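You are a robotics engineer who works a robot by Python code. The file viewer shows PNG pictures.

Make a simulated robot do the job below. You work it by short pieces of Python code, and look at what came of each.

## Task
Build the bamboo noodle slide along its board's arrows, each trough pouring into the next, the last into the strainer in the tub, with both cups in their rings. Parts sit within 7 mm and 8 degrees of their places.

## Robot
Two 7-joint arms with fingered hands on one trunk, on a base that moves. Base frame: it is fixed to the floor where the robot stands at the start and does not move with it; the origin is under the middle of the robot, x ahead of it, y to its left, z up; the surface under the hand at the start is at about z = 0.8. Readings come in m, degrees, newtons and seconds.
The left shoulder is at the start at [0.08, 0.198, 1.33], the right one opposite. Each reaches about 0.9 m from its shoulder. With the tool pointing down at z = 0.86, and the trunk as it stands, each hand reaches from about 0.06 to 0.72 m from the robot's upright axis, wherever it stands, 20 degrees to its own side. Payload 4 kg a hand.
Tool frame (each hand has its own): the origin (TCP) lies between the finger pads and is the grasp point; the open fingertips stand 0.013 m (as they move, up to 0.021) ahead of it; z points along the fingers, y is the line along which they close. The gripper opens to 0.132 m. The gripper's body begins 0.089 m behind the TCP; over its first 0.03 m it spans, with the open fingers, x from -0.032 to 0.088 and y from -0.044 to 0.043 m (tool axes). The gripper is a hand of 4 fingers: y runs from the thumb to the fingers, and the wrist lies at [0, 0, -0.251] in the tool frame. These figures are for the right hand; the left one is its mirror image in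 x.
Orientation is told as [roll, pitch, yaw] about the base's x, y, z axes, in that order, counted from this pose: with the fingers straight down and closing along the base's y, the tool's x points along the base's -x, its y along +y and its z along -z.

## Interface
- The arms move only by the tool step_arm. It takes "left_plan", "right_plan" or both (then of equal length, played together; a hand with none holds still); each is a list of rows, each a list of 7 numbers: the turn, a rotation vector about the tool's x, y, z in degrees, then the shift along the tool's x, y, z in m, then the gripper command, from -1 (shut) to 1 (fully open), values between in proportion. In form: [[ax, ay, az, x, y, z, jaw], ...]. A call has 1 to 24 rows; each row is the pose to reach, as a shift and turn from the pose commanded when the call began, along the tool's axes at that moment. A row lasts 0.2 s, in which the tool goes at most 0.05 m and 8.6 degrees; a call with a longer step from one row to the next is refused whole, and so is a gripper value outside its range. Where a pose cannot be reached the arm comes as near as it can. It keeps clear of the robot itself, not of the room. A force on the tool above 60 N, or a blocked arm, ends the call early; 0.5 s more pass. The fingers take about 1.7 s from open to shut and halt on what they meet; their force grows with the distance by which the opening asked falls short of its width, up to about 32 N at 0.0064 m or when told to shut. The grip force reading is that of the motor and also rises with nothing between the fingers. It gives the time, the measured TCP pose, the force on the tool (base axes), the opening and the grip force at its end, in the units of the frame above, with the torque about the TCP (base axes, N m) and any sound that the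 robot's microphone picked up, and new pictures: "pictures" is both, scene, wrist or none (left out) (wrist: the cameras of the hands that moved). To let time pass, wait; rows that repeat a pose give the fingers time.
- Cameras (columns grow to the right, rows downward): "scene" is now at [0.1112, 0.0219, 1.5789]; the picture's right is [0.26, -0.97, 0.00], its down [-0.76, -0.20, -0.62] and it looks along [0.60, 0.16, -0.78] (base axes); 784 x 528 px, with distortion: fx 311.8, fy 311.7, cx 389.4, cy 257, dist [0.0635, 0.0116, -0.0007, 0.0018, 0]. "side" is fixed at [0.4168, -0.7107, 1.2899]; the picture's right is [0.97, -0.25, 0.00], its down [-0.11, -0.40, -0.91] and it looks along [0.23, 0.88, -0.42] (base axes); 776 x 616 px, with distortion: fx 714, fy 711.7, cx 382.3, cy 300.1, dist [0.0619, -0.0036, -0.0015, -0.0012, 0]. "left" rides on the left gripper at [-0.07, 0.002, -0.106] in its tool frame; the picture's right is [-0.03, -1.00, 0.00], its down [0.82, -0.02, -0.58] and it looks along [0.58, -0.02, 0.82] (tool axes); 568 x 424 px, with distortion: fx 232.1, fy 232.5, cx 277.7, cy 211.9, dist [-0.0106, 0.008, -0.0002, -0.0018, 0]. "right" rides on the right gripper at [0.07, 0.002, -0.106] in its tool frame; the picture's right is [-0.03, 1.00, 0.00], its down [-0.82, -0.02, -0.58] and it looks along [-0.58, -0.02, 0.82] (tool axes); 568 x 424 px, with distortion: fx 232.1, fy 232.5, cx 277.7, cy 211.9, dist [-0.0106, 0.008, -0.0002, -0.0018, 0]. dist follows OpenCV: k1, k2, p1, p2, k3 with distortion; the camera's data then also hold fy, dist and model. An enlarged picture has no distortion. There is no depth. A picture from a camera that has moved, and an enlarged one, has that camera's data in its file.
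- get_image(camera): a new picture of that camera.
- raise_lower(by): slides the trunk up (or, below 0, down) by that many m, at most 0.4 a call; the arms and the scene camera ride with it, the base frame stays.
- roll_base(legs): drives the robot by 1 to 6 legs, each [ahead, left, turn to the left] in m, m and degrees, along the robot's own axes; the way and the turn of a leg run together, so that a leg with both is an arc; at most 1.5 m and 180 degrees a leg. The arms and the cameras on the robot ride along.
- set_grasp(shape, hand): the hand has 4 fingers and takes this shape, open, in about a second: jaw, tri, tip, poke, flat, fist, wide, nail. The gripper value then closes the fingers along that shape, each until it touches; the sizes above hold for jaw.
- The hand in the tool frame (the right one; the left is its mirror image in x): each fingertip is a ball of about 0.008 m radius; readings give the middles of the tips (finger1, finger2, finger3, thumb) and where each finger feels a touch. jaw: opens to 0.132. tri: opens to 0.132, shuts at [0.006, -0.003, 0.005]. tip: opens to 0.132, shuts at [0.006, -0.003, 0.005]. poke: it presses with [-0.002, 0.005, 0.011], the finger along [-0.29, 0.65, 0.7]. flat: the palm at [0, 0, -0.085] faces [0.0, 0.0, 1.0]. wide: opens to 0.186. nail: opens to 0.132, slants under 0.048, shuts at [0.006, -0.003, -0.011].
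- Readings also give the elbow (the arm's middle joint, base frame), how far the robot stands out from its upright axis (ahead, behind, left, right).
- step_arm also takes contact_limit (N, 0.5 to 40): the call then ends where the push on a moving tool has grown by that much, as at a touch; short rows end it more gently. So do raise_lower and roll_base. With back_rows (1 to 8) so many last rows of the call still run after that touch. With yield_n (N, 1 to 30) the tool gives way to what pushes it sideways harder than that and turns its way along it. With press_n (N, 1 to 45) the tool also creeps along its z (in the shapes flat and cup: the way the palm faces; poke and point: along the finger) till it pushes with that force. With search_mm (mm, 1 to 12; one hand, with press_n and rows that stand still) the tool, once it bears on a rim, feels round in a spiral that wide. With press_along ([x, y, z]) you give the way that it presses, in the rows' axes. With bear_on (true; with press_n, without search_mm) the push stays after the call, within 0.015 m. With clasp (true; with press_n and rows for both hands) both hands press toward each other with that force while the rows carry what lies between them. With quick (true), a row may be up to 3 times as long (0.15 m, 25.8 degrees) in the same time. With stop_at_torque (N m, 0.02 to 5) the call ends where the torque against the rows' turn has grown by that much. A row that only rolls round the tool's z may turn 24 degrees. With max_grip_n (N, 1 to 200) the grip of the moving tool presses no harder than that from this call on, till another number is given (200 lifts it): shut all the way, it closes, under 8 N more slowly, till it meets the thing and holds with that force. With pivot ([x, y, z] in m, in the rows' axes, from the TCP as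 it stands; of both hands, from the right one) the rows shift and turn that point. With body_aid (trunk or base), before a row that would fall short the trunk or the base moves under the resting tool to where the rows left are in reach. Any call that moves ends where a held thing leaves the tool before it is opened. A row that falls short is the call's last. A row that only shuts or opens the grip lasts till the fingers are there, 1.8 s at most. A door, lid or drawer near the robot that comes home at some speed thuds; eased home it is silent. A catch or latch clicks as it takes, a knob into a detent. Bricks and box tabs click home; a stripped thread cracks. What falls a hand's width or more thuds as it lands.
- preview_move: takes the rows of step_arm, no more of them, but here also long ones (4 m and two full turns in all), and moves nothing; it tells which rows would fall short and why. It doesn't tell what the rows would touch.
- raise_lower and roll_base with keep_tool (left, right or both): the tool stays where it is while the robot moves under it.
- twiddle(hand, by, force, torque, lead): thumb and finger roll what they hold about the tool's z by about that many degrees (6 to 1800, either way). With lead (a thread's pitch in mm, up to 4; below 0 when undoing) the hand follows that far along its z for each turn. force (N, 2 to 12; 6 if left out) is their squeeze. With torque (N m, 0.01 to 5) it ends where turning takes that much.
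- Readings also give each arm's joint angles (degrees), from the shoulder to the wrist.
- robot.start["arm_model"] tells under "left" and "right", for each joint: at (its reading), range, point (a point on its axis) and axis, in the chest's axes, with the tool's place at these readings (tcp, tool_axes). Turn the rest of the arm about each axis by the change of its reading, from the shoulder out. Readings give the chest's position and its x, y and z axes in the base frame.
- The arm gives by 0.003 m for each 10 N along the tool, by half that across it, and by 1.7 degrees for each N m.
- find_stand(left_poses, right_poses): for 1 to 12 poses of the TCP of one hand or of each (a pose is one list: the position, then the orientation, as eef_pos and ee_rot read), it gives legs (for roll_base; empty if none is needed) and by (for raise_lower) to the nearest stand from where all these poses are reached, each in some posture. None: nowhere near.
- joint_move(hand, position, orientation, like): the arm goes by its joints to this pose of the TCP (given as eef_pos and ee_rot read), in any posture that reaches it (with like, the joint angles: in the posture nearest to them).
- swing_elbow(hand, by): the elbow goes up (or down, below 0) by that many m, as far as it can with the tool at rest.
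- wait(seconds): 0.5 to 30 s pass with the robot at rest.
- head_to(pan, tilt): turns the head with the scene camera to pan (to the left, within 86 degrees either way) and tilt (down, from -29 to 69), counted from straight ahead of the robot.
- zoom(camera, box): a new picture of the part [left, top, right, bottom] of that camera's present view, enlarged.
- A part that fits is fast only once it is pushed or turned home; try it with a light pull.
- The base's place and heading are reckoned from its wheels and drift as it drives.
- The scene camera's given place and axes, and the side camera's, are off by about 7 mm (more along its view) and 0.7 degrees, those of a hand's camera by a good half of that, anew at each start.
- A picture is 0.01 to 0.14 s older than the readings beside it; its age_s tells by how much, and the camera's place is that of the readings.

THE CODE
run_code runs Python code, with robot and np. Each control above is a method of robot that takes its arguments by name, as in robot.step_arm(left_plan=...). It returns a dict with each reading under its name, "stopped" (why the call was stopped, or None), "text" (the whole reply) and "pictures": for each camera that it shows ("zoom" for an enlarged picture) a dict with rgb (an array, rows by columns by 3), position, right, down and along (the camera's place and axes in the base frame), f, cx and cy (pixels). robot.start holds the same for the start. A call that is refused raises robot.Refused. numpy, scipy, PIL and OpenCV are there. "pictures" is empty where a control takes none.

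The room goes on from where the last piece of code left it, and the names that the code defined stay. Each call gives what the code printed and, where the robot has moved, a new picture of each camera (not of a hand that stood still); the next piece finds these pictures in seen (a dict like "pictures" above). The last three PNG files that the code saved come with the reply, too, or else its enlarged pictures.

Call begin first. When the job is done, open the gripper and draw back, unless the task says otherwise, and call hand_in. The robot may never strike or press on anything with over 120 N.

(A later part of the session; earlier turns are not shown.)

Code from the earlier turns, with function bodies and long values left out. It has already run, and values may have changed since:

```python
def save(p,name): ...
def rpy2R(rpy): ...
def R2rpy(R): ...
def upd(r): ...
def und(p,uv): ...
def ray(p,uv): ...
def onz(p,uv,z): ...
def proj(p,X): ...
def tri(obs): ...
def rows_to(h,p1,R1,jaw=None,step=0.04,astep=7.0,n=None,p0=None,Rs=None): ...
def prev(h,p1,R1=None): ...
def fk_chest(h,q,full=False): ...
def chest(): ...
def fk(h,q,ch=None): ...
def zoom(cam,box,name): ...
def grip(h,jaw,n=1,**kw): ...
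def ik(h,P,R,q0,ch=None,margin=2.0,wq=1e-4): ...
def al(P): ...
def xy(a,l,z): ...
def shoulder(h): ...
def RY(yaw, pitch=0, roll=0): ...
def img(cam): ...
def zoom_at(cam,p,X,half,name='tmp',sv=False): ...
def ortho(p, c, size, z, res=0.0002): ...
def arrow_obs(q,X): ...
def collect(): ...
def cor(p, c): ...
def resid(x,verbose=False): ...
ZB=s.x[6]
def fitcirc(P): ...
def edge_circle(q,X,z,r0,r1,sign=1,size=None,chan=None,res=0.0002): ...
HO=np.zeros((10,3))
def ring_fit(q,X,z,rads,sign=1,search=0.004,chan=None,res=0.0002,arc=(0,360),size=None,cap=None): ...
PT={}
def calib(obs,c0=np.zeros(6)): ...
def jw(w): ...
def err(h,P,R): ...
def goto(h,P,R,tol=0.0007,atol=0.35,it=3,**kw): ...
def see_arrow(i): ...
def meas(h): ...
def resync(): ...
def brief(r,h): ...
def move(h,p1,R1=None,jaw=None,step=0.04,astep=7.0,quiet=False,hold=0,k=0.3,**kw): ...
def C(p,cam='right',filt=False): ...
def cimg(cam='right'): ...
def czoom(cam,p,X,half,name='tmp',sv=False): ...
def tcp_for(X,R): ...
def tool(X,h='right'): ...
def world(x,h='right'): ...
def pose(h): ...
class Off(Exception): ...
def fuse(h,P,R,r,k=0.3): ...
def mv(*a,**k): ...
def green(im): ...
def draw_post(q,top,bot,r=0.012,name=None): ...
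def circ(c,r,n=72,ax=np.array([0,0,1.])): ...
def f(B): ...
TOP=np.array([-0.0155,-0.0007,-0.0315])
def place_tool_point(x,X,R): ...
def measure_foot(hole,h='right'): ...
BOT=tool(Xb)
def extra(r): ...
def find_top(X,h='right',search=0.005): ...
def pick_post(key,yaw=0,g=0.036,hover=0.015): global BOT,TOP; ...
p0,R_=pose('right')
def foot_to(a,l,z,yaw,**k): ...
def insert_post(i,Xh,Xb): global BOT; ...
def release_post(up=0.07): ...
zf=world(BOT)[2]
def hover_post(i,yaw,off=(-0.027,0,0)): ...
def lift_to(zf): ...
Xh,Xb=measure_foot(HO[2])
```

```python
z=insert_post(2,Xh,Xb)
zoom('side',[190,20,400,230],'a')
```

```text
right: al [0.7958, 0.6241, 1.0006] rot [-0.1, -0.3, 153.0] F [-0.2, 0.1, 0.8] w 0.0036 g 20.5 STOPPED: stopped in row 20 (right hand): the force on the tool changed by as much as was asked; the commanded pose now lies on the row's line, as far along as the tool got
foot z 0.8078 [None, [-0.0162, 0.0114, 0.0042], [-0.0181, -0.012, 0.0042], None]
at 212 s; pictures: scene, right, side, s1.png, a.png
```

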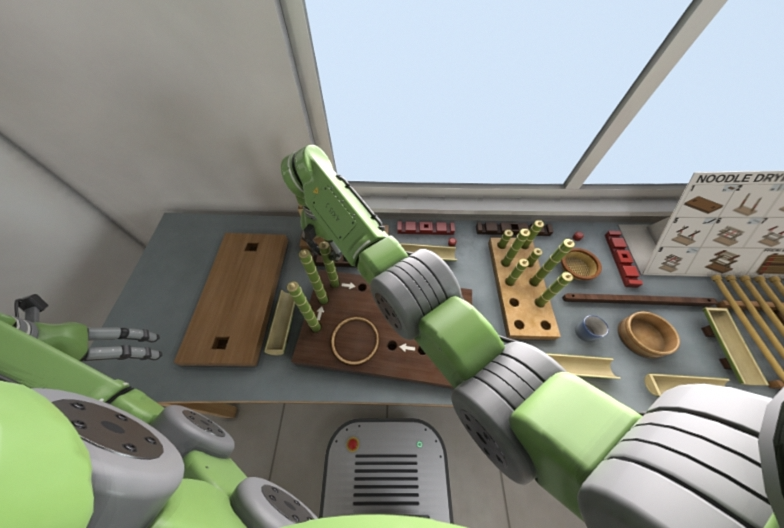

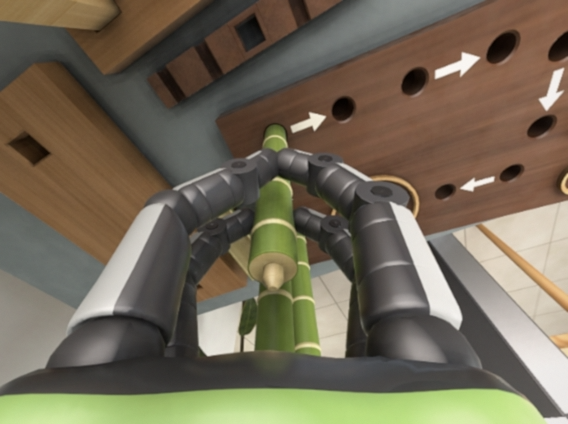

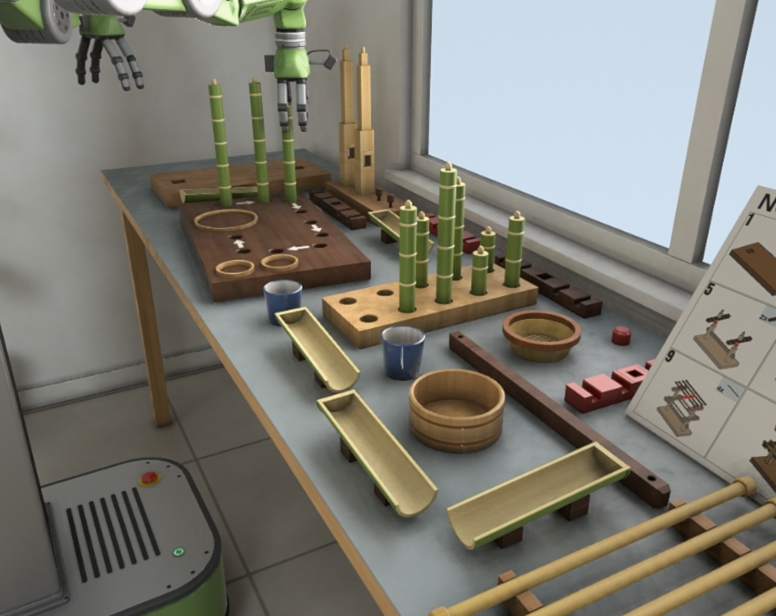

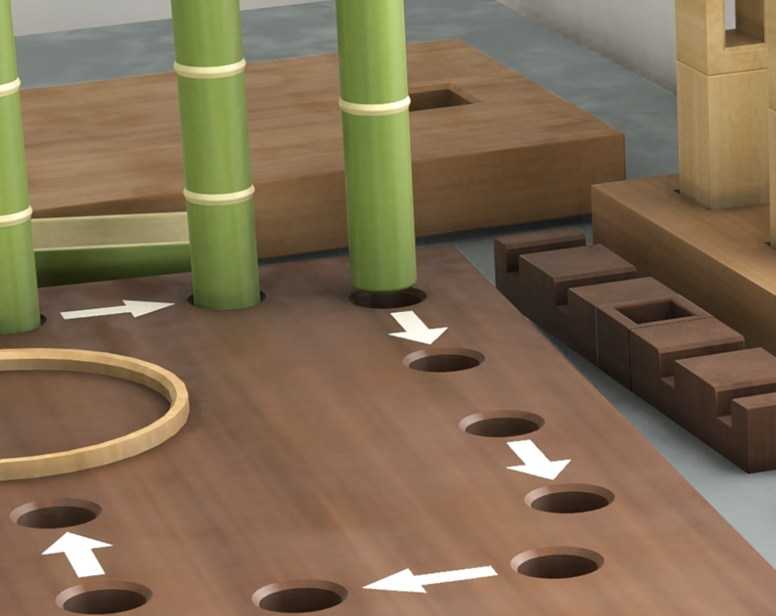

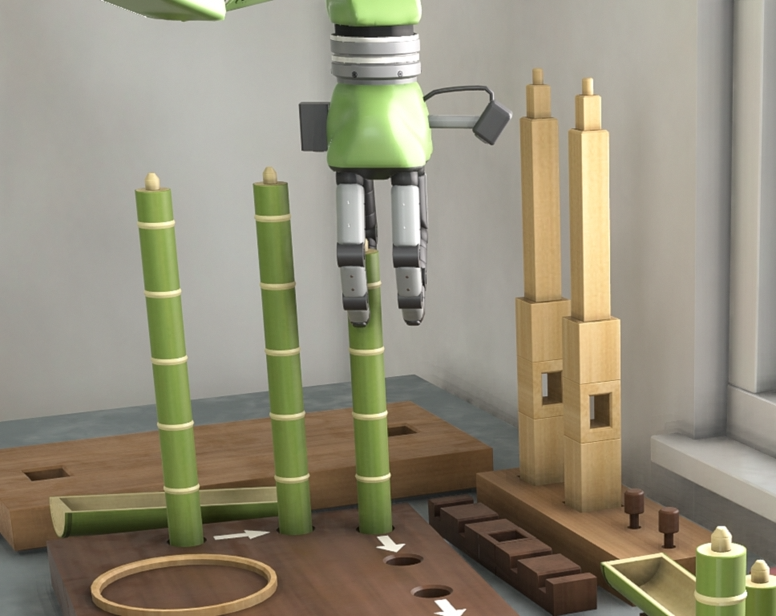

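```python
assert z<0.811
release_post(0.075)
mv('right',xy(0.77,0.48,1.085),RY(120),jaw=jw(0.05))
mv('right',xy(0.76,0.25,1.085),RY(0))
mv('right',xy(0.775,0.06,1.075),RY(0))
pick_post('R3'); lift_to(0.862)
foot_to(0.732,0.12,0.862,0,step=0.015)
foot_to(0.735,0.21,0.862,0,step=0.025)
foot_to(0.735,0.45,0.862,83,step=0.03)
hover_post(3,83,(0,0.031,0))
Xh,Xb=measure_foot(HO[3])
```

```text
right: al [0.7955, 0.6241, 1.0003] rot [-0.1, -0.3, 153.0] F [0.3, 0.4, -0.1] w 0.0457 g 0.0 Fm [0.15, 0.19, 0.3]
  tips [[0.0181, 0.0301, 0.0054], [-0.0184, 0.0304, 0.0052], [-0.0183, -0.0309, 0.0045], [0.0184, -0.0301, 0.0046]]
right: al [0.7955, 0.6262, 1.0754] rot [-0.2, -0.2, 153.1] F [0.3, 0.1, -0.9] w 0.0454 g 0.0
right: al [0.7688, 0.4812, 1.0861] rot [-0.1, 0.1, 119.8] F [-0.3, 1.0, -0.5] w 0.0504 g 0.1
right: al [0.7586, 0.2496, 1.0844] rot [0.2, -0.1, -0.4] F [0.1, 0.1, -0.1] w 0.0504 g 0.0
right: al [0.7728, 0.0558, 1.0755] rot [0.5, -0.1, -0.1] F [0.4, -0.9, 0.5] w 0.0505 g 0.2
right: al [0.7782, 0.0493, 1.0497] rot [-0.1, 0.0, -0.1] F [-0.3, 0.4, -0.6] w 0.0505 g 0.0
top [0.8015 0.0502 1.0299] shift mm [3.8 0.6 0. ] r 0.0115 score 0.77
right: al [0.7817, 0.0508, 0.9989] rot [0.0, 0.0, -0.1] F [0.0, -0.4, -0.2] w 0.0424 g 0.1
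right: al [0.7815, 0.0508, 0.999] rot [0.0, 0.0, -0.1] F [0.8, 0.0, -0.8] w 0.0035 g 20.1 Fm [0.0, -0.09, -0.1]
  tips [[0.018, 0.0056, 0.0054], [-0.0184, 0.0157, 0.0045], [-0.0182, -0.0165, 0.0045], [0.0185, -0.0044, 0.0055]]
touch [None, [-0.0175, 0.011, 0.0042], [-0.0167, -0.0126, 0.0044], None]
top [0.8016 0.0495 1.0299] shift mm [ 1.7 -0.4  0. ] r 0.0118 score 0.74
TOP [-0.0197 -0.0006 -0.031 ]
BOT [-0.0197 -0.0006  0.1924]
right: al [0.7819, 0.0491, 1.0287] rot [-0.1, -0.1, -0.1] F [-0.4, -0.8, -0.4] w 0.0037 g 19.7
touch [None, [-0.0168, 0.0104, 0.004], [-0.0168, -0.0133, 0.0036], None]
right: al [0.7826, 0.0517, 1.0545] rot [-0.1, -0.1, -0.2] F [0.4, 0.0, -0.1] w 0.0037 g 19.8
right: al [0.7131, 0.1194, 1.055] rot [-0.1, -0.1, -0.1] F [0.4, -0.4, -1.1] w 0.0037 g 19.6
right: al [0.7144, 0.2112, 1.0535] rot [-0.2, 0.0, -0.2] F [0.5, -0.8, -0.5] w 0.0037 g 20.1
right: al [0.7306, 0.4324, 1.0532] rot [-0.1, 0.2, 83.1] F [-0.1, 0.2, -0.5] w 0.0037 g 19.7
right: al [0.7348, 0.5389, 1.0534] rot [-0.1, 0.0, 83.1] F [0.3, -0.2, -0.1] w 0.0037 g 20.0
right: al [0.7355, 0.5383, 1.0381] rot [-0.1, 0.0, 83.1] F [-0.6, -0.2, -1.3] w 0.0037 g 20.3
hole [0.7705 0.5551 0.8328] [1.3 1.  0. ] 0.0122 0.82 | foot [0.7391 0.556  0.8455] tool [-0.018  -0.0013  0.1924] 0.0122 0.87
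at 239 s; pictures: scene, right, side, v.png
```

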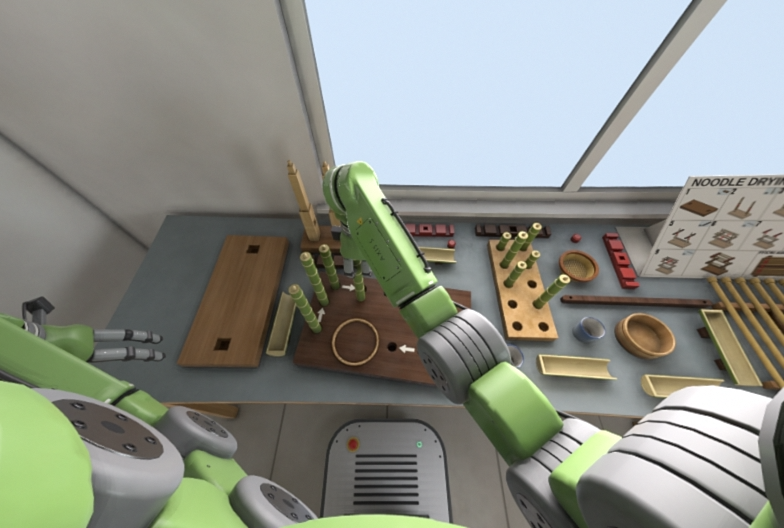

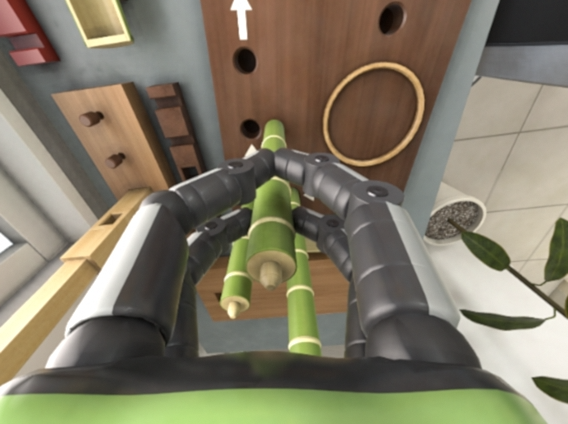

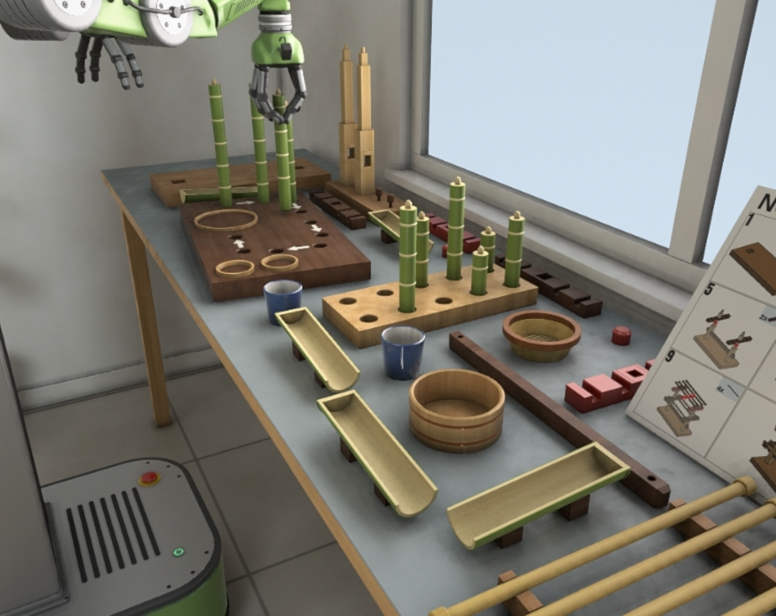

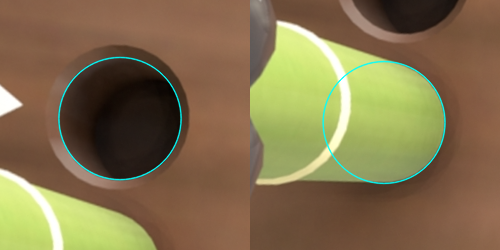

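```python
z=insert_post(3,Xh,Xb); assert z<0.811
release_post(0.075)
mv('right',xy(0.75,0.42,1.075),RY(60),jaw=jw(0.05),quiet=True)
mv('right',xy(0.72,0.22,1.05),RY(0),quiet=True)
mv('right',xy(0.71,0.055,1.035),RY(0),quiet=True)
pick_post('R2'); lift_to(0.862)
foot_to(0.715,0.12,0.862,0,step=0.02,quiet=True)
foot_to(0.72,0.21,0.862,0,step=0.025,quiet=True)
foot_to(0.72,0.40,0.862,83,step=0.03,quiet=True)
hover_post(4,83,(0,0.031,0))
Xh,Xb=measure_foot(HO[4])
```

```text
right: al [0.7663, 0.5377, 1.0001] rot [-0.1, 0.0, 83.1] F [0.0, 0.1, -0.5] w 0.0042 g 20.1 STOPPED: stopped in row 20 (right hand): the force on the tool changed by as much as was asked; the commanded pose now lies on the row's line, as far along as the tool got
foot z 0.8077 [None, [-0.0174, 0.0103, 0.0042], [-0.0166, -0.0132, 0.0038], None]
right: al [0.7654, 0.5371, 1.0027] rot [-0.1, 0.0, 83.1] F [0.5, 0.4, -0.6] w 0.0447 g 0.2 Fm [0.16, -0.05, -0.29]
  tips [[0.0184, 0.0293, 0.0044], [-0.0182, 0.0312, 0.0051], [-0.0186, -0.031, 0.0052], [0.0187, -0.03, 0.0047]]
right: al [0.7671, 0.5366, 1.0758] rot [-0.2, -0.1, 83.1] F [0.6, 0.4, -0.2] w 0.0447 g 0.1
right: al [0.7159, 0.0498, 1.0035] rot [-0.0, 0.1, 0.1] F [1.0, -0.6, 0.7] w 0.0495 g 0.1
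top [0.7332 0.0503 0.9841] shift mm [ 1.   0.5 -0. ] r 0.0114 score 0.82
right: al [0.7133, 0.0504, 0.9546] rot [-0.0, 0.1, 0.1] F [0.2, 0.3, -0.6] w 0.0423 g 0.0
right: al [0.713, 0.0506, 0.9546] rot [-0.0, 0.1, 0.1] F [0.8, 0.6, -0.7] w 0.0064 g 19.6 Fm [-0.05, 0.07, -0.33]
  tips [[0.0184, 0.0043, 0.0041], [-0.0179, 0.0166, 0.0052], [-0.0184, -0.0169, 0.0055], [0.0191, -0.005, 0.0038]]
touch [None, [-0.0193, 0.0103, 0.0052], [-0.0185, -0.0118, 0.0046], None]
top [0.7367 0.0514 0.9841] shift mm [3.9 1.3 0. ] r 0.0114 score 0.7
TOP [-0.0222  0.0013 -0.0307]
BOT [-0.0223  0.0013  0.1469]
right: al [0.713, 0.0521, 0.9829] rot [0.0, 0.0, 0.1] F [0.3, -0.3, -0.8] w 0.0064 g 20.3
touch [None, [-0.0192, 0.011, 0.0046], [-0.0191, -0.0123, 0.0047], None]
right: al [0.7126, 0.051, 1.0095] rot [0.0, 0.0, 0.1] F [-0.7, -0.9, 0.3] w 0.0064 g 19.9
right: al [0.7278, 0.4631, 1.0077] rot [-0.0, -0.1, 83.1] F [0.6, 0.8, 0.2] w 0.0064 g 20.2
right: al [0.7285, 0.4627, 0.9928] rot [-0.0, -0.2, 83.0] F [0.2, 0.7, -0.1] w 0.0064 g 20.5
hole [0.7581 0.4802 0.8328] [-1.6 -0.5  0. ] 0.0122 0.75 | foot [0.7289 0.4835 0.8456] tool [-0.0208  0.0017  0.1469] 0.0121 0.98
at 272 s; pictures: scene, right, side, s1.png, v.png
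```

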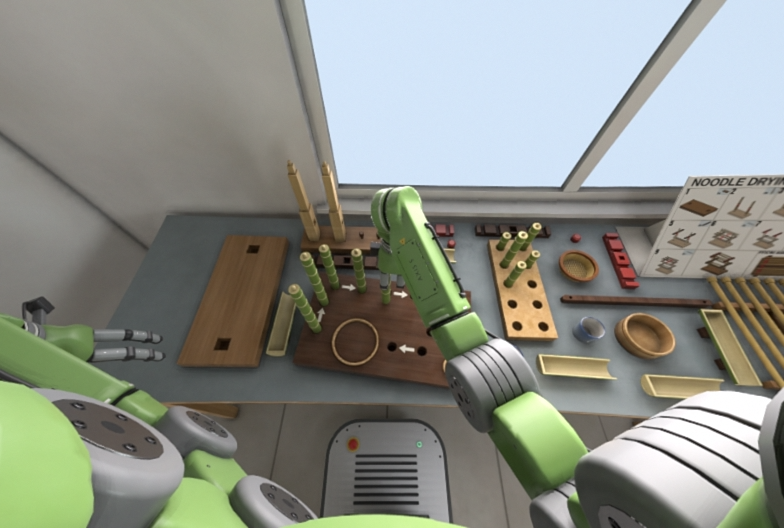

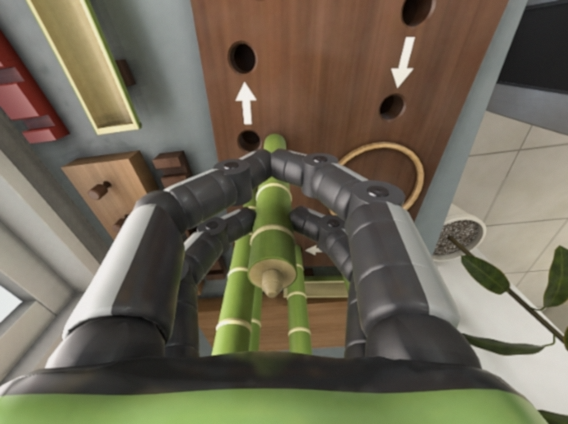

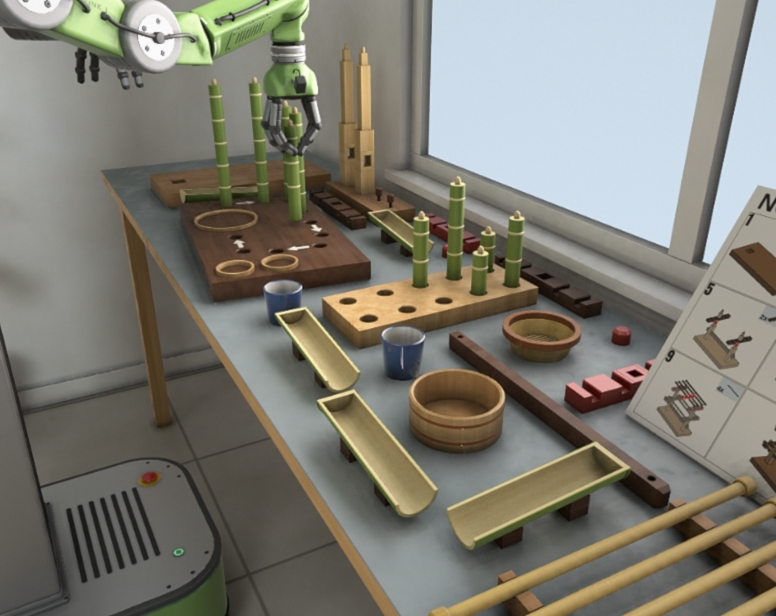

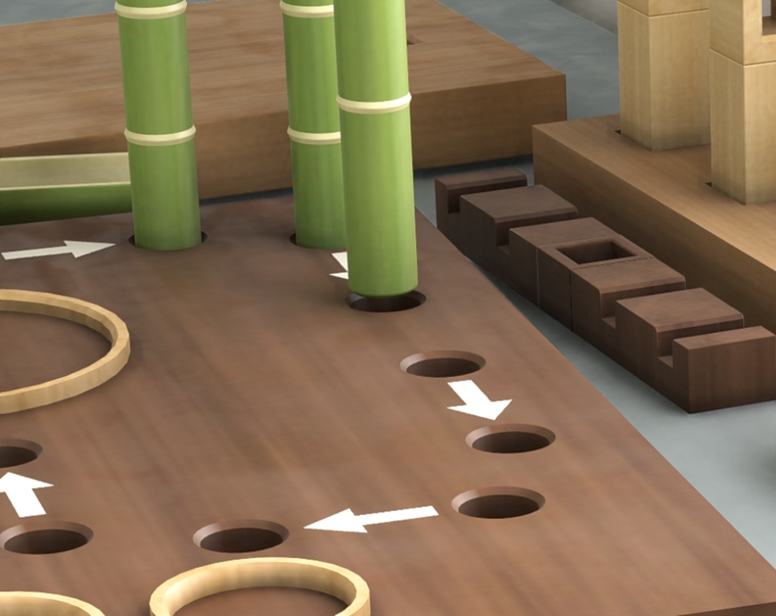

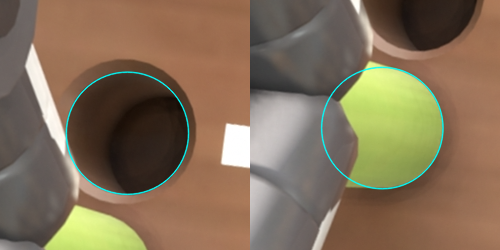

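```python
z=insert_post(4,Xh,Xb); assert z<0.811
release_post(0.075)
mv('right',xy(0.76,0.36,1.04),RY(70),jaw=jw(0.05),quiet=True)
mv('right',xy(0.83,0.20,1.035),RY(0),quiet=True)
mv('right',xy(0.84,0.125,1.03),RY(0),quiet=True)
pick_post('L4'); lift_to(0.865)
foot_to(0.84,0.20,0.865,0,step=0.02,quiet=True)
foot_to(0.73,0.30,0.865,83,step=0.03,quiet=True)
hover_post(5,83,(0,0.031,0))
Xh,Xb=measure_foot(HO[5])
```

```text
right: al [0.7591, 0.4603, 0.9559] rot [0.0, -0.2, 83.1] F [-0.3, 0.2, 0.1] w 0.0069 g 20.2 STOPPED: stopped in row 20 (right hand): the force on the tool changed by as much as was asked; the commanded pose now lies on the row's line, as far along as the tool got
foot z 0.8091 [None, [-0.0189, 0.0115, 0.0048], [-0.0185, -0.0116, 0.0051], None]
right: al [0.7584, 0.4591, 0.9575] rot [0.0, -0.2, 83.1] F [-0.1, 0.3, -0.6] w 0.0452 g 0.1 Fm [0.21, -0.14, -0.05]
  tips [[0.0179, 0.0295, 0.0048], [-0.0187, 0.0309, 0.005], [-0.0177, -0.0312, 0.0049], [0.018, -0.0304, 0.0047]]
right: al [0.7585, 0.4592, 1.0317] rot [-0.1, -0.2, 83.1] F [0.2, -0.1, 0.7] w 0.0451 g 0.1
right: al [0.8446, 0.1198, 1.0038] rot [0.0, -0.1, 0.0] F [-0.4, -0.6, 0.6] w 0.0498 g 0.0
top [0.8646 0.1203 0.983 ] shift mm [ 1.9 -0.5  0. ] r 0.0114 score 0.82
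right: al [0.8455, 0.1205, 0.9521] rot [-0.1, -0.1, 0.0] F [-0.2, 0.5, -0.2] w 0.0415 g 0.1
right: al [0.8454, 0.1206, 0.952] rot [-0.1, -0.1, 0.0] F [-0.5, -0.2, -0.5] w 0.0038 g 19.8 Fm [0.17, 0.04, -0.01]
  tips [[0.0179, 0.0074, 0.0036], [-0.0183, 0.0165, 0.0053], [-0.0178, -0.0168, 0.0048], [0.0192, -0.0039, 0.0039]]
touch [None, [-0.0169, 0.0122, 0.005], [-0.0164, -0.0118, 0.0053], None]
top [0.8674 0.1203 0.983 ] shift mm [ 3.7 -0.3  0. ] r 0.0118 score 0.73
TOP [-0.0217 -0.0003 -0.031 ]
BOT [-0.0217 -0.0002  0.1455]
right: al [0.8453, 0.1215, 0.9818] rot [-0.1, -0.1, 0.0] F [-0.4, 0.1, -1.0] w 0.0039 g 20.0
touch [None, [-0.0184, 0.0123, 0.0048], [-0.0172, -0.0123, 0.0052], None]
right: al [0.8469, 0.1218, 1.0106] rot [-0.1, -0.1, 0.0] F [-1.1, -0.6, -0.6] w 0.0039 g 19.8
right: al [0.7165, 0.3839, 1.0115] rot [0.0, 0.1, 83.0] F [0.8, -0.8, -0.7] w 0.0039 g 19.6
right: al [0.7169, 0.3823, 0.9918] rot [0.0, 0.1, 83.0] F [0.3, 0.3, -0.5] w 0.0039 g 19.9
hole [0.7489 0.4018 0.8328] [-0.8  0.7  0. ] 0.0123 0.8 | foot [0.7179 0.4    0.8458] tool [-0.0174  0.0007  0.1455] 0.0122 0.98
at 304 s; pictures: scene, right, side, s1.png, v.png
```

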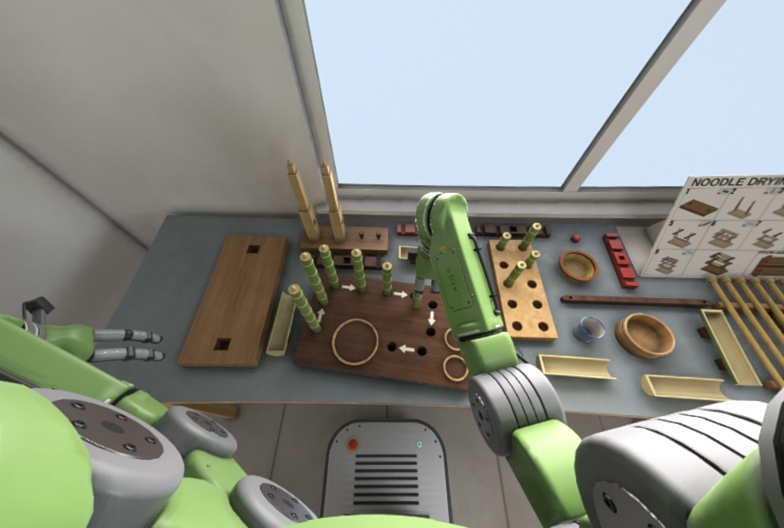

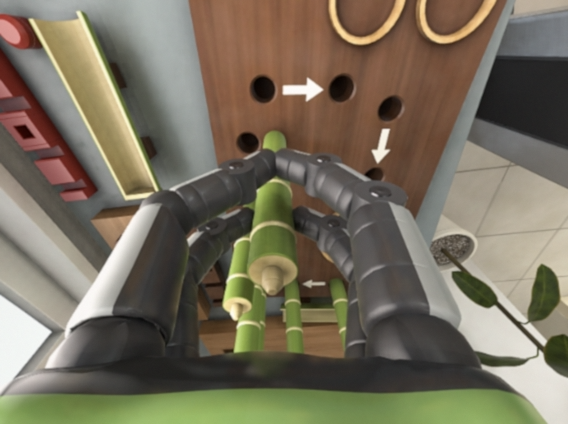

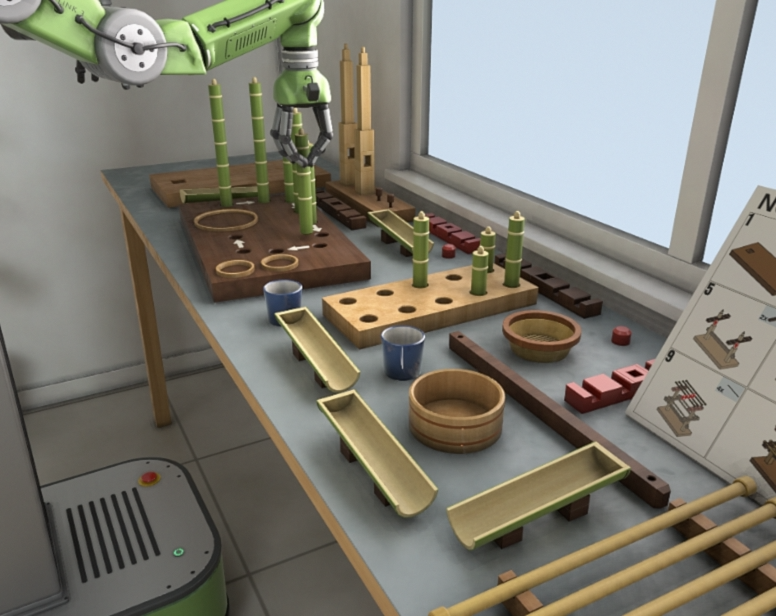

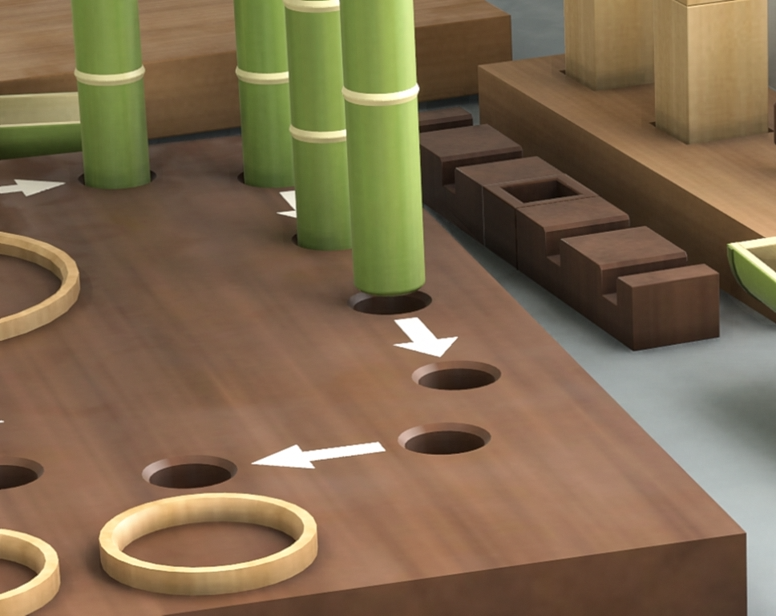

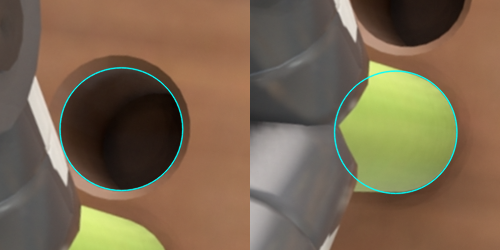

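```python
z=insert_post(5,Xh,Xb); assert z<0.811
release_post(0.075)
mv('right',xy(0.76,0.27,1.02),RY(40),jaw=jw(0.05),quiet=True)
mv('right',xy(0.775,0.125,0.99),RY(0),quiet=True)
pick_post('L3',g=0.014,hover=0.02); lift_to(0.865)
foot_to(0.76,0.20,0.865,0,step=0.02,quiet=True)
foot_to(0.70,0.29,0.865,63,step=0.03,quiet=True)
hover_post(6,63,(-0.012,0.030,0))
Xh,Xb=measure_foot(HO[6])
```

```text
right: al [0.7465, 0.3834, 0.954] rot [0.0, 0.1, 83.0] F [0.2, 0.5, -0.6] w 0.004 g 19.3 STOPPED: stopped in row 20 (right hand): the force on the tool changed by as much as was asked; the commanded pose now lies on the row's line, as far along as the tool got
foot z 0.8084 [None, [-0.0176, 0.011, 0.004], [-0.0175, -0.0125, 0.006], None]
right: al [0.7472, 0.3833, 0.9552] rot [0.0, 0.1, 83.0] F [-0.1, -0.7, 0.3] w 0.0457 g 0.0 Fm [0.01, 0.03, -0.2]
  tips [[0.0181, 0.0298, 0.0047], [-0.0175, 0.0308, 0.0049], [-0.0175, -0.0316, 0.0055], [0.0191, -0.0309, 0.0044]]
right: al [0.7476, 0.385, 1.0304] rot [0.0, 0.0, 83.0] F [-0.6, -0.6, 0.3] w 0.0456 g 0.0
right: al [0.7808, 0.1216, 0.9621] rot [-0.1, 0.1, -0.0] F [-0.6, 0.2, 0.1] w 0.0495 g 0.0
top [0.8    0.1189 0.9381] shift mm [ 3.4 -1.5  0. ] r 0.0115 score 0.87
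right: al [0.7798, 0.1202, 0.9292] rot [-0.1, 0.1, -0.0] F [-0.5, 0.2, 0.1] w 0.0417 g 0.2
right: al [0.7797, 0.1202, 0.9287] rot [-0.1, 0.0, 0.0] F [-0.5, -0.3, -0.3] w 0.0038 g 20.1 Fm [0.08, -0.13, -0.02]
  tips [[0.0177, 0.0073, 0.0056], [-0.0171, 0.014, 0.0031], [-0.018, -0.0193, 0.0037], [0.0189, -0.0032, 0.004]]
touch [None, [-0.0189, 0.0093, 0.0057], [-0.019, -0.0138, 0.0037], None]
top [0.8036 0.1177 0.9381] shift mm [ 5.  -1.8  0. ] r 0.0117 score 0.77
TOP [-0.0232 -0.0019 -0.009 ]
BOT [-0.0232 -0.0019  0.1226]
right: al [0.7799, 0.1201, 0.959] rot [-0.2, 0.0, 0.0] F [0.2, -1.5, -0.8] w 0.0041 g 19.7
touch [None, [-0.0185, 0.0089, 0.0052], [-0.0189, -0.0145, 0.0047], None]
right: al [0.7796, 0.1199, 0.9875] rot [0.4, -0.1, 0.0] F [-0.4, -0.4, -0.3] w 0.0041 g 19.9
right: al [0.6902, 0.3539, 0.9884] rot [0.1, 0.1, 63.0] F [0.6, 0.2, -0.6] w 0.0041 g 20.3
right: al [0.6907, 0.3536, 0.9685] rot [0.1, 0.0, 63.0] F [0.3, -0.8, -0.4] w 0.0041 g 19.9
hole [0.7217 0.349  0.8328] [-1.2  0.3  0. ] 0.0123 0.85 | foot [0.6977 0.3703 0.8456] tool [-0.0185  0.0007  0.1226] 0.0117 0.86
at 330 s; pictures: scene, right, side, s1.png, v.png
```

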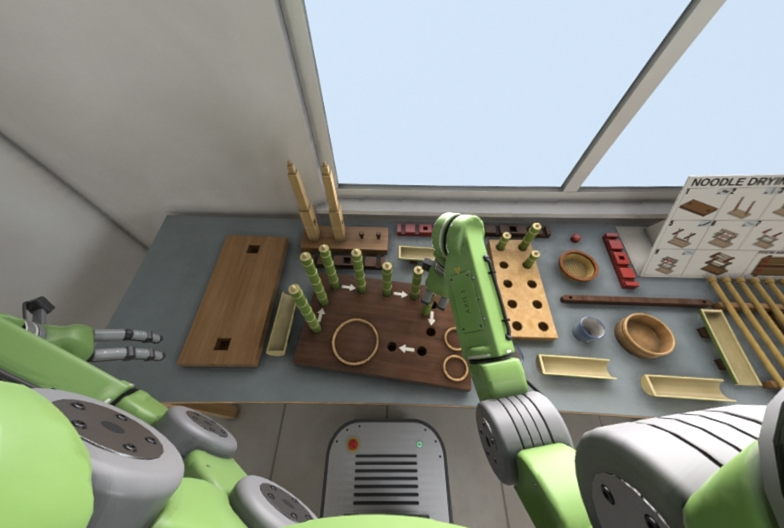

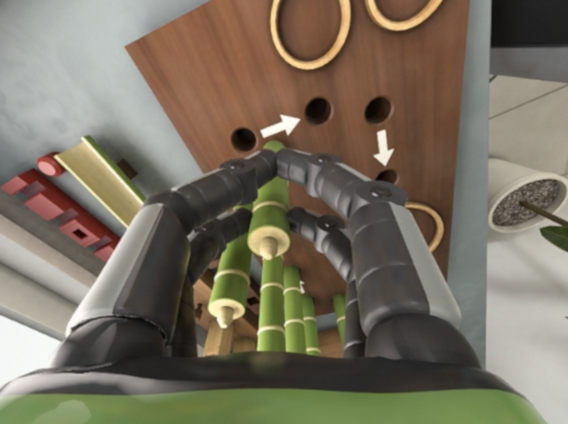

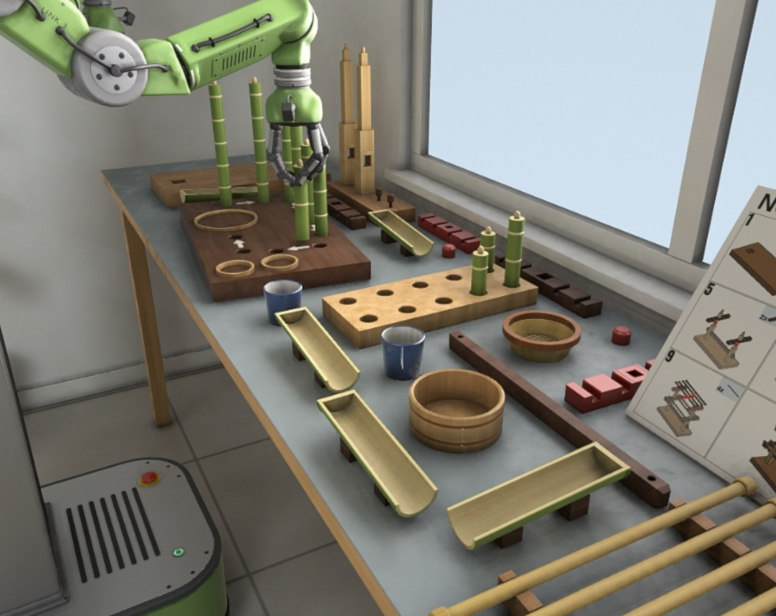

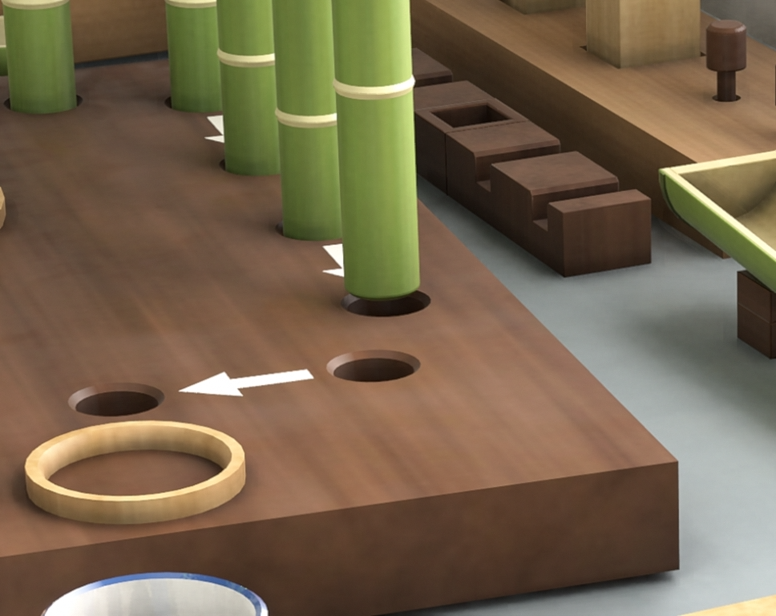

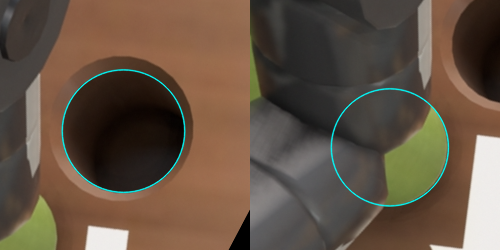

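```python
z=insert_post(6,Xh,Xb); assert z<0.812
release_post(0.055)
mv('right',xy(0.76,0.24,1.0),RY(30),jaw=jw(0.05),quiet=True)
mv('right',xy(0.85,0.09,1.0),RY(-10),quiet=True)
R_=RY(-10)
prev('right',tcp_for(PT['R5']+[0,0,-0.014],R_),R_)
prev('right',tcp_for(PT['L5']+[0,0,-0.014],R_),R_)
```

```text
right: al [0.7142, 0.3305, 0.9315] rot [0.2, 0.0, 63.0] F [-0.3, -0.5, -0.4] w 0.0041 g 20.3 STOPPED: stopped in row 20 (right hand): the force on the tool changed by as much as was asked; the commanded pose now lies on the row's line, as far along as the tool got
foot z 0.8089 [None, [-0.0193, 0.0085, 0.0041], [-0.0187, -0.0145, 0.0039], None]
right: al [0.7135, 0.3305, 0.9334] rot [0.1, 0.0, 63.0] F [-0.3, 0.5, 0.1] w 0.0445 g 0.1 Fm [-0.11, -0.01, -0.08]
  tips [[0.0182, 0.0299, 0.0042], [-0.0188, 0.0305, 0.0056], [-0.018, -0.0308, 0.0048], [0.0181, -0.03, 0.0054]]
right: al [0.7128, 0.3316, 0.9874] rot [0.1, -0.1, 63.1] F [0.7, -0.6, 0.0] w 0.0441 g 0.1
right hand would fall short: row 2 (row 2: the arm is stretched; short by 0.017 m and 0.0 degrees; the last pose is in reach with the trunk moved by -0.05 m; with body_aid the robot looks for a place from which the rows are in reach)
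right fingertips at the last pose, as now bent (base frame): [[0.849, 0.306, 0.925], [0.885, 0.308, 0.925], [0.89, 0.243, 0.925], [0.854, 0.24, 0.925]]
right hand would fall short: row 2 (row 2: the arm is stretched; short by 0.019 m and 0.0 degrees; the last pose is in reach with the trunk moved by -0.05 m; with body_aid the robot looks for a place from which the rows are in reach)
right fingertips at the last pose, as now bent (base frame): [[0.832, 0.374, 0.879], [0.868, 0.376, 0.879], [0.872, 0.311, 0.879], [0.837, 0.308, 0.879]]
at 342 s; pictures: scene, right, side, s1.png
```

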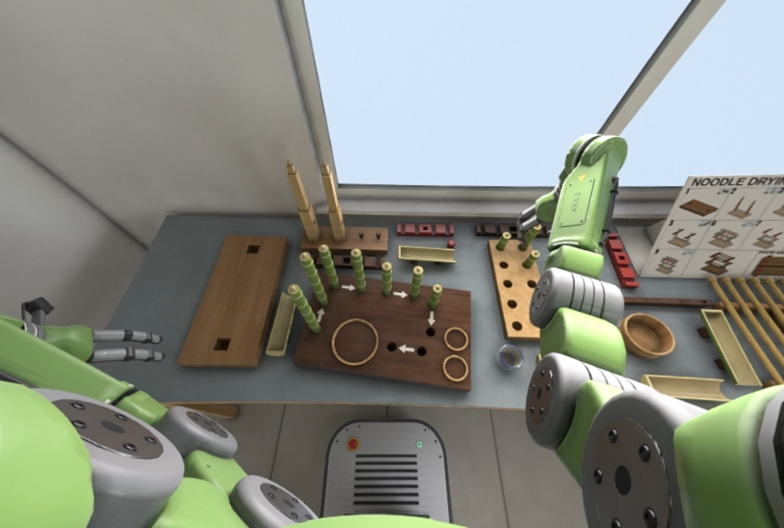

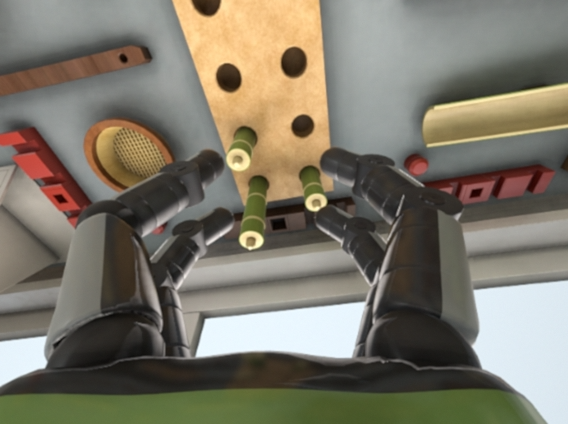

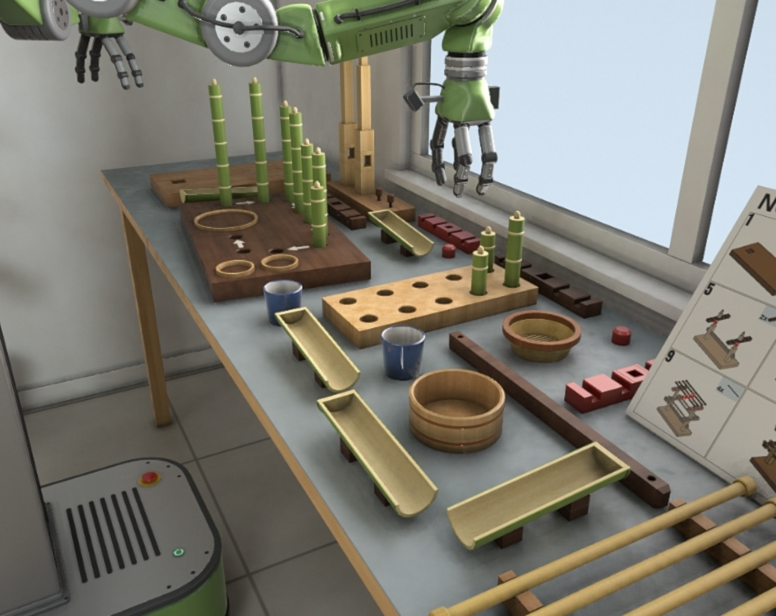

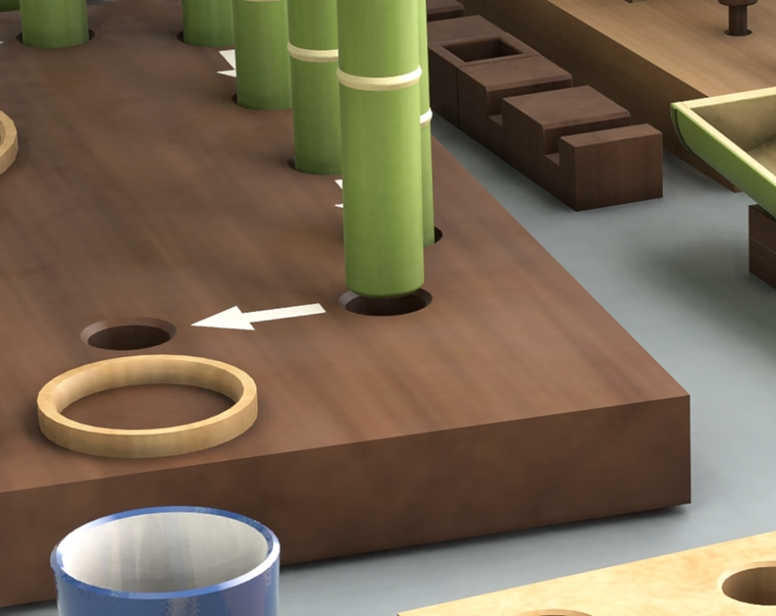

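```python
def trunk(by,keep='both'):
    kw={'keep_tool':keep} if keep else {}
    r=upd(robot.raise_lower(by=float(by),**kw)); resync(); print('trunk',r['trunk travel left (down, up)'],r.get('stopped')); brief(r,'right'); brief(r,'left'); extra(r); return r
trunk(-0.075)
mv('right',xy(0.88,0.06,0.985),RY(-7),quiet=True)
pick_post('R5',yaw=-7,g=0.014,hover=0.02); lift_to(0.862)
foot_to(0.895,0.087,0.862,-7,step=0.015,quiet=True)
foot_to(0.85,0.135,0.862,-7,step=0.02,quiet=True)
foot_to(0.66,0.25,0.862,-7,step=0.03,quiet=True)
hover_post(7,-7,(-0.010,-0.030,0))
Xh,Xb=measure_foot(HO[7])
```

```text
trunk [-0.812, 0.028] None
right: al [0.8493, 0.0889, 1.0004] rot [-0.2, -0.2, -10.1] F [0.1, -0.4, 0.3] w 0.0498 g 0.1
left: al [0.5001, 0.9735, 1.0643] rot [0.1, 0.2, 28.7] F [-0.1, 0.3, -1.0] w 0.1317 g 0.1
  >> left hand out of reach, approached as far as the arm can: row 1
right: al [0.911, 0.056, 0.9612] rot [0.0, 0.0, -6.9] F [-0.2, 0.1, 0.4] w 0.0498 g 0.0
top [0.9298 0.0489 0.9371] shift mm [ 1.9 -2.8 -0. ] r 0.0115 score 0.84
right: al [0.9103, 0.0542, 0.9526] rot [-0.0, -0.1, -7.0] F [-0.2, -0.1, 0.4] w 0.0396 g 0.0
  >> right hand out of reach, approached as far as the arm can: row 2 (row 2: the arm is stretched; short by 0.012 m and 0.0 degrees)
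Traceback (most recent call last):
  File "code34", line 13, in pick_post
    mv('right',tcp_for(T+[0,0,-g],R_),R_,step=0.015,jaw=jw(0.042),k=0.2)
    ~~^^^^^^^^^^^^^^^^^^^^^^^^^^^^^^^^^^^^^^^^^^^^^^^^^^^^^^^^^^^^^^^^^^
  File "code30", line 12, in mv
    r=move(*a,**k)
  File "code27", line 29, in move
    q=np.array(rows[-1]); fuse(h,p0+Rs@q[3:6],Rs@Rot.from_rotvec(q[:3],degrees=True).as_matrix(),r,k)
                          ~~~~^^^^^^^^^^^^^^^^^^^^^^^^^^^^^^^^^^^^^^^^^^^^^^^^^^^^^^^^^^^^^^^^^^^^^^^
  File "code30", line 9, in fuse
    brief(r,h); extra(r); raise Off(f'off by {(e*1000).round(1)} {np.degrees(a).round(1)}')
                          ^^^^^^^^^^^^^^^^^^^^^^^^^^^^^^^^^^^^^^^^^^^^^^^^^^^^^^^^^^^^^^^^^
Off: off by [-1.3  1.7 24.5] [ 0.  -0.1  0. ]
at 347 s; pictures: scene, right, side, 469_zoom.png
```

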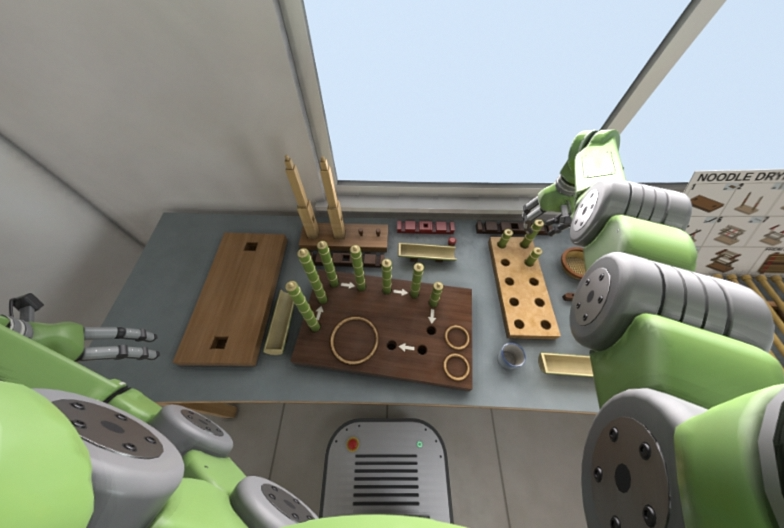

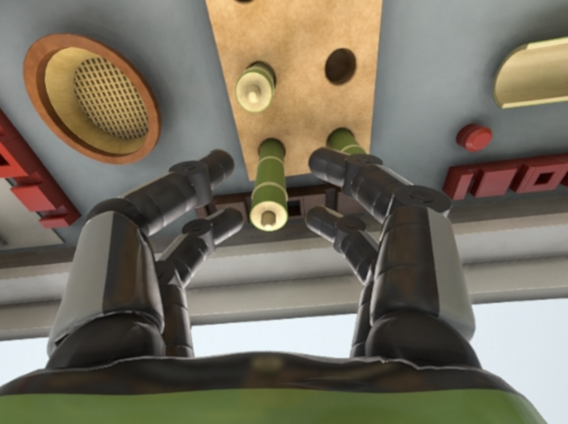

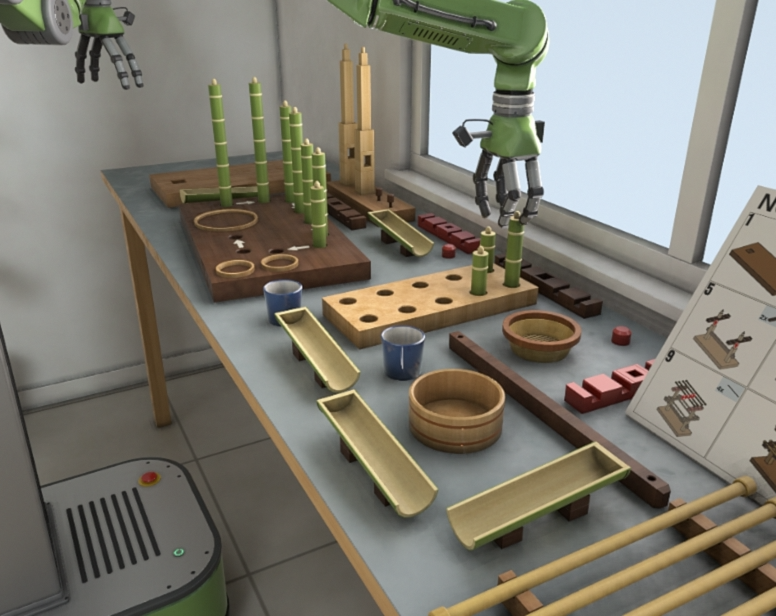

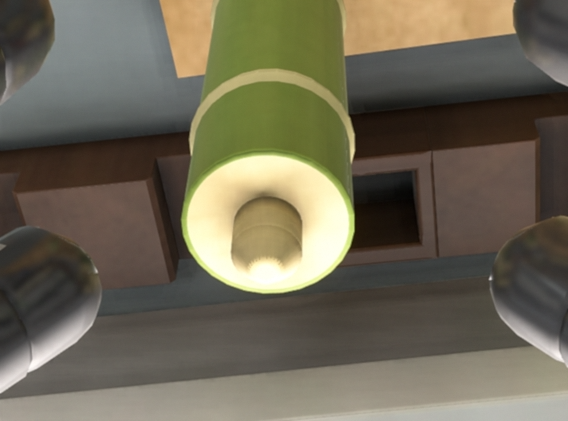

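```python
mv('right',xy(0.88,0.06,0.985),RY(-7),jaw=jw(0.05))
trunk(-0.06,'right')
R_=RY(-7)
prev('right',tcp_for(PT['R5']+[0,0,-0.014],R_),R_)
prev('right',tcp_for(PT['L5']+[0,0,-0.014],R_),R_)
```

```text
right: al [0.8801, 0.062, 0.9848] rot [0.1, -0.2, -7.0] F [-0.3, 0.5, 0.6] w 0.0504 g 0.1
trunk [-0.766, 0.074] None
right: al [0.8798, 0.0621, 0.9853] rot [0.1, -0.1, -7.0] F [-0.9, -0.7, -0.1] w 0.0504 g 0.2
left: al [0.5006, 0.9732, 1.0045] rot [0.1, 0.3, 28.9] F [-0.1, -0.5, 0.1] w 0.1317 g 0.2
every row is in reach
right fingertips at the last pose, as now bent (base frame): [[0.847, 0.302, 0.923], [0.883, 0.306, 0.922], [0.891, 0.241, 0.922], [0.855, 0.237, 0.923]]
every row is in reach
right fingertips at the last pose, as now bent (base frame): [[0.83, 0.37, 0.878], [0.865, 0.374, 0.877], [0.873, 0.309, 0.876], [0.838, 0.305, 0.877]]
at 350 s; pictures: scene, right, left, side
```

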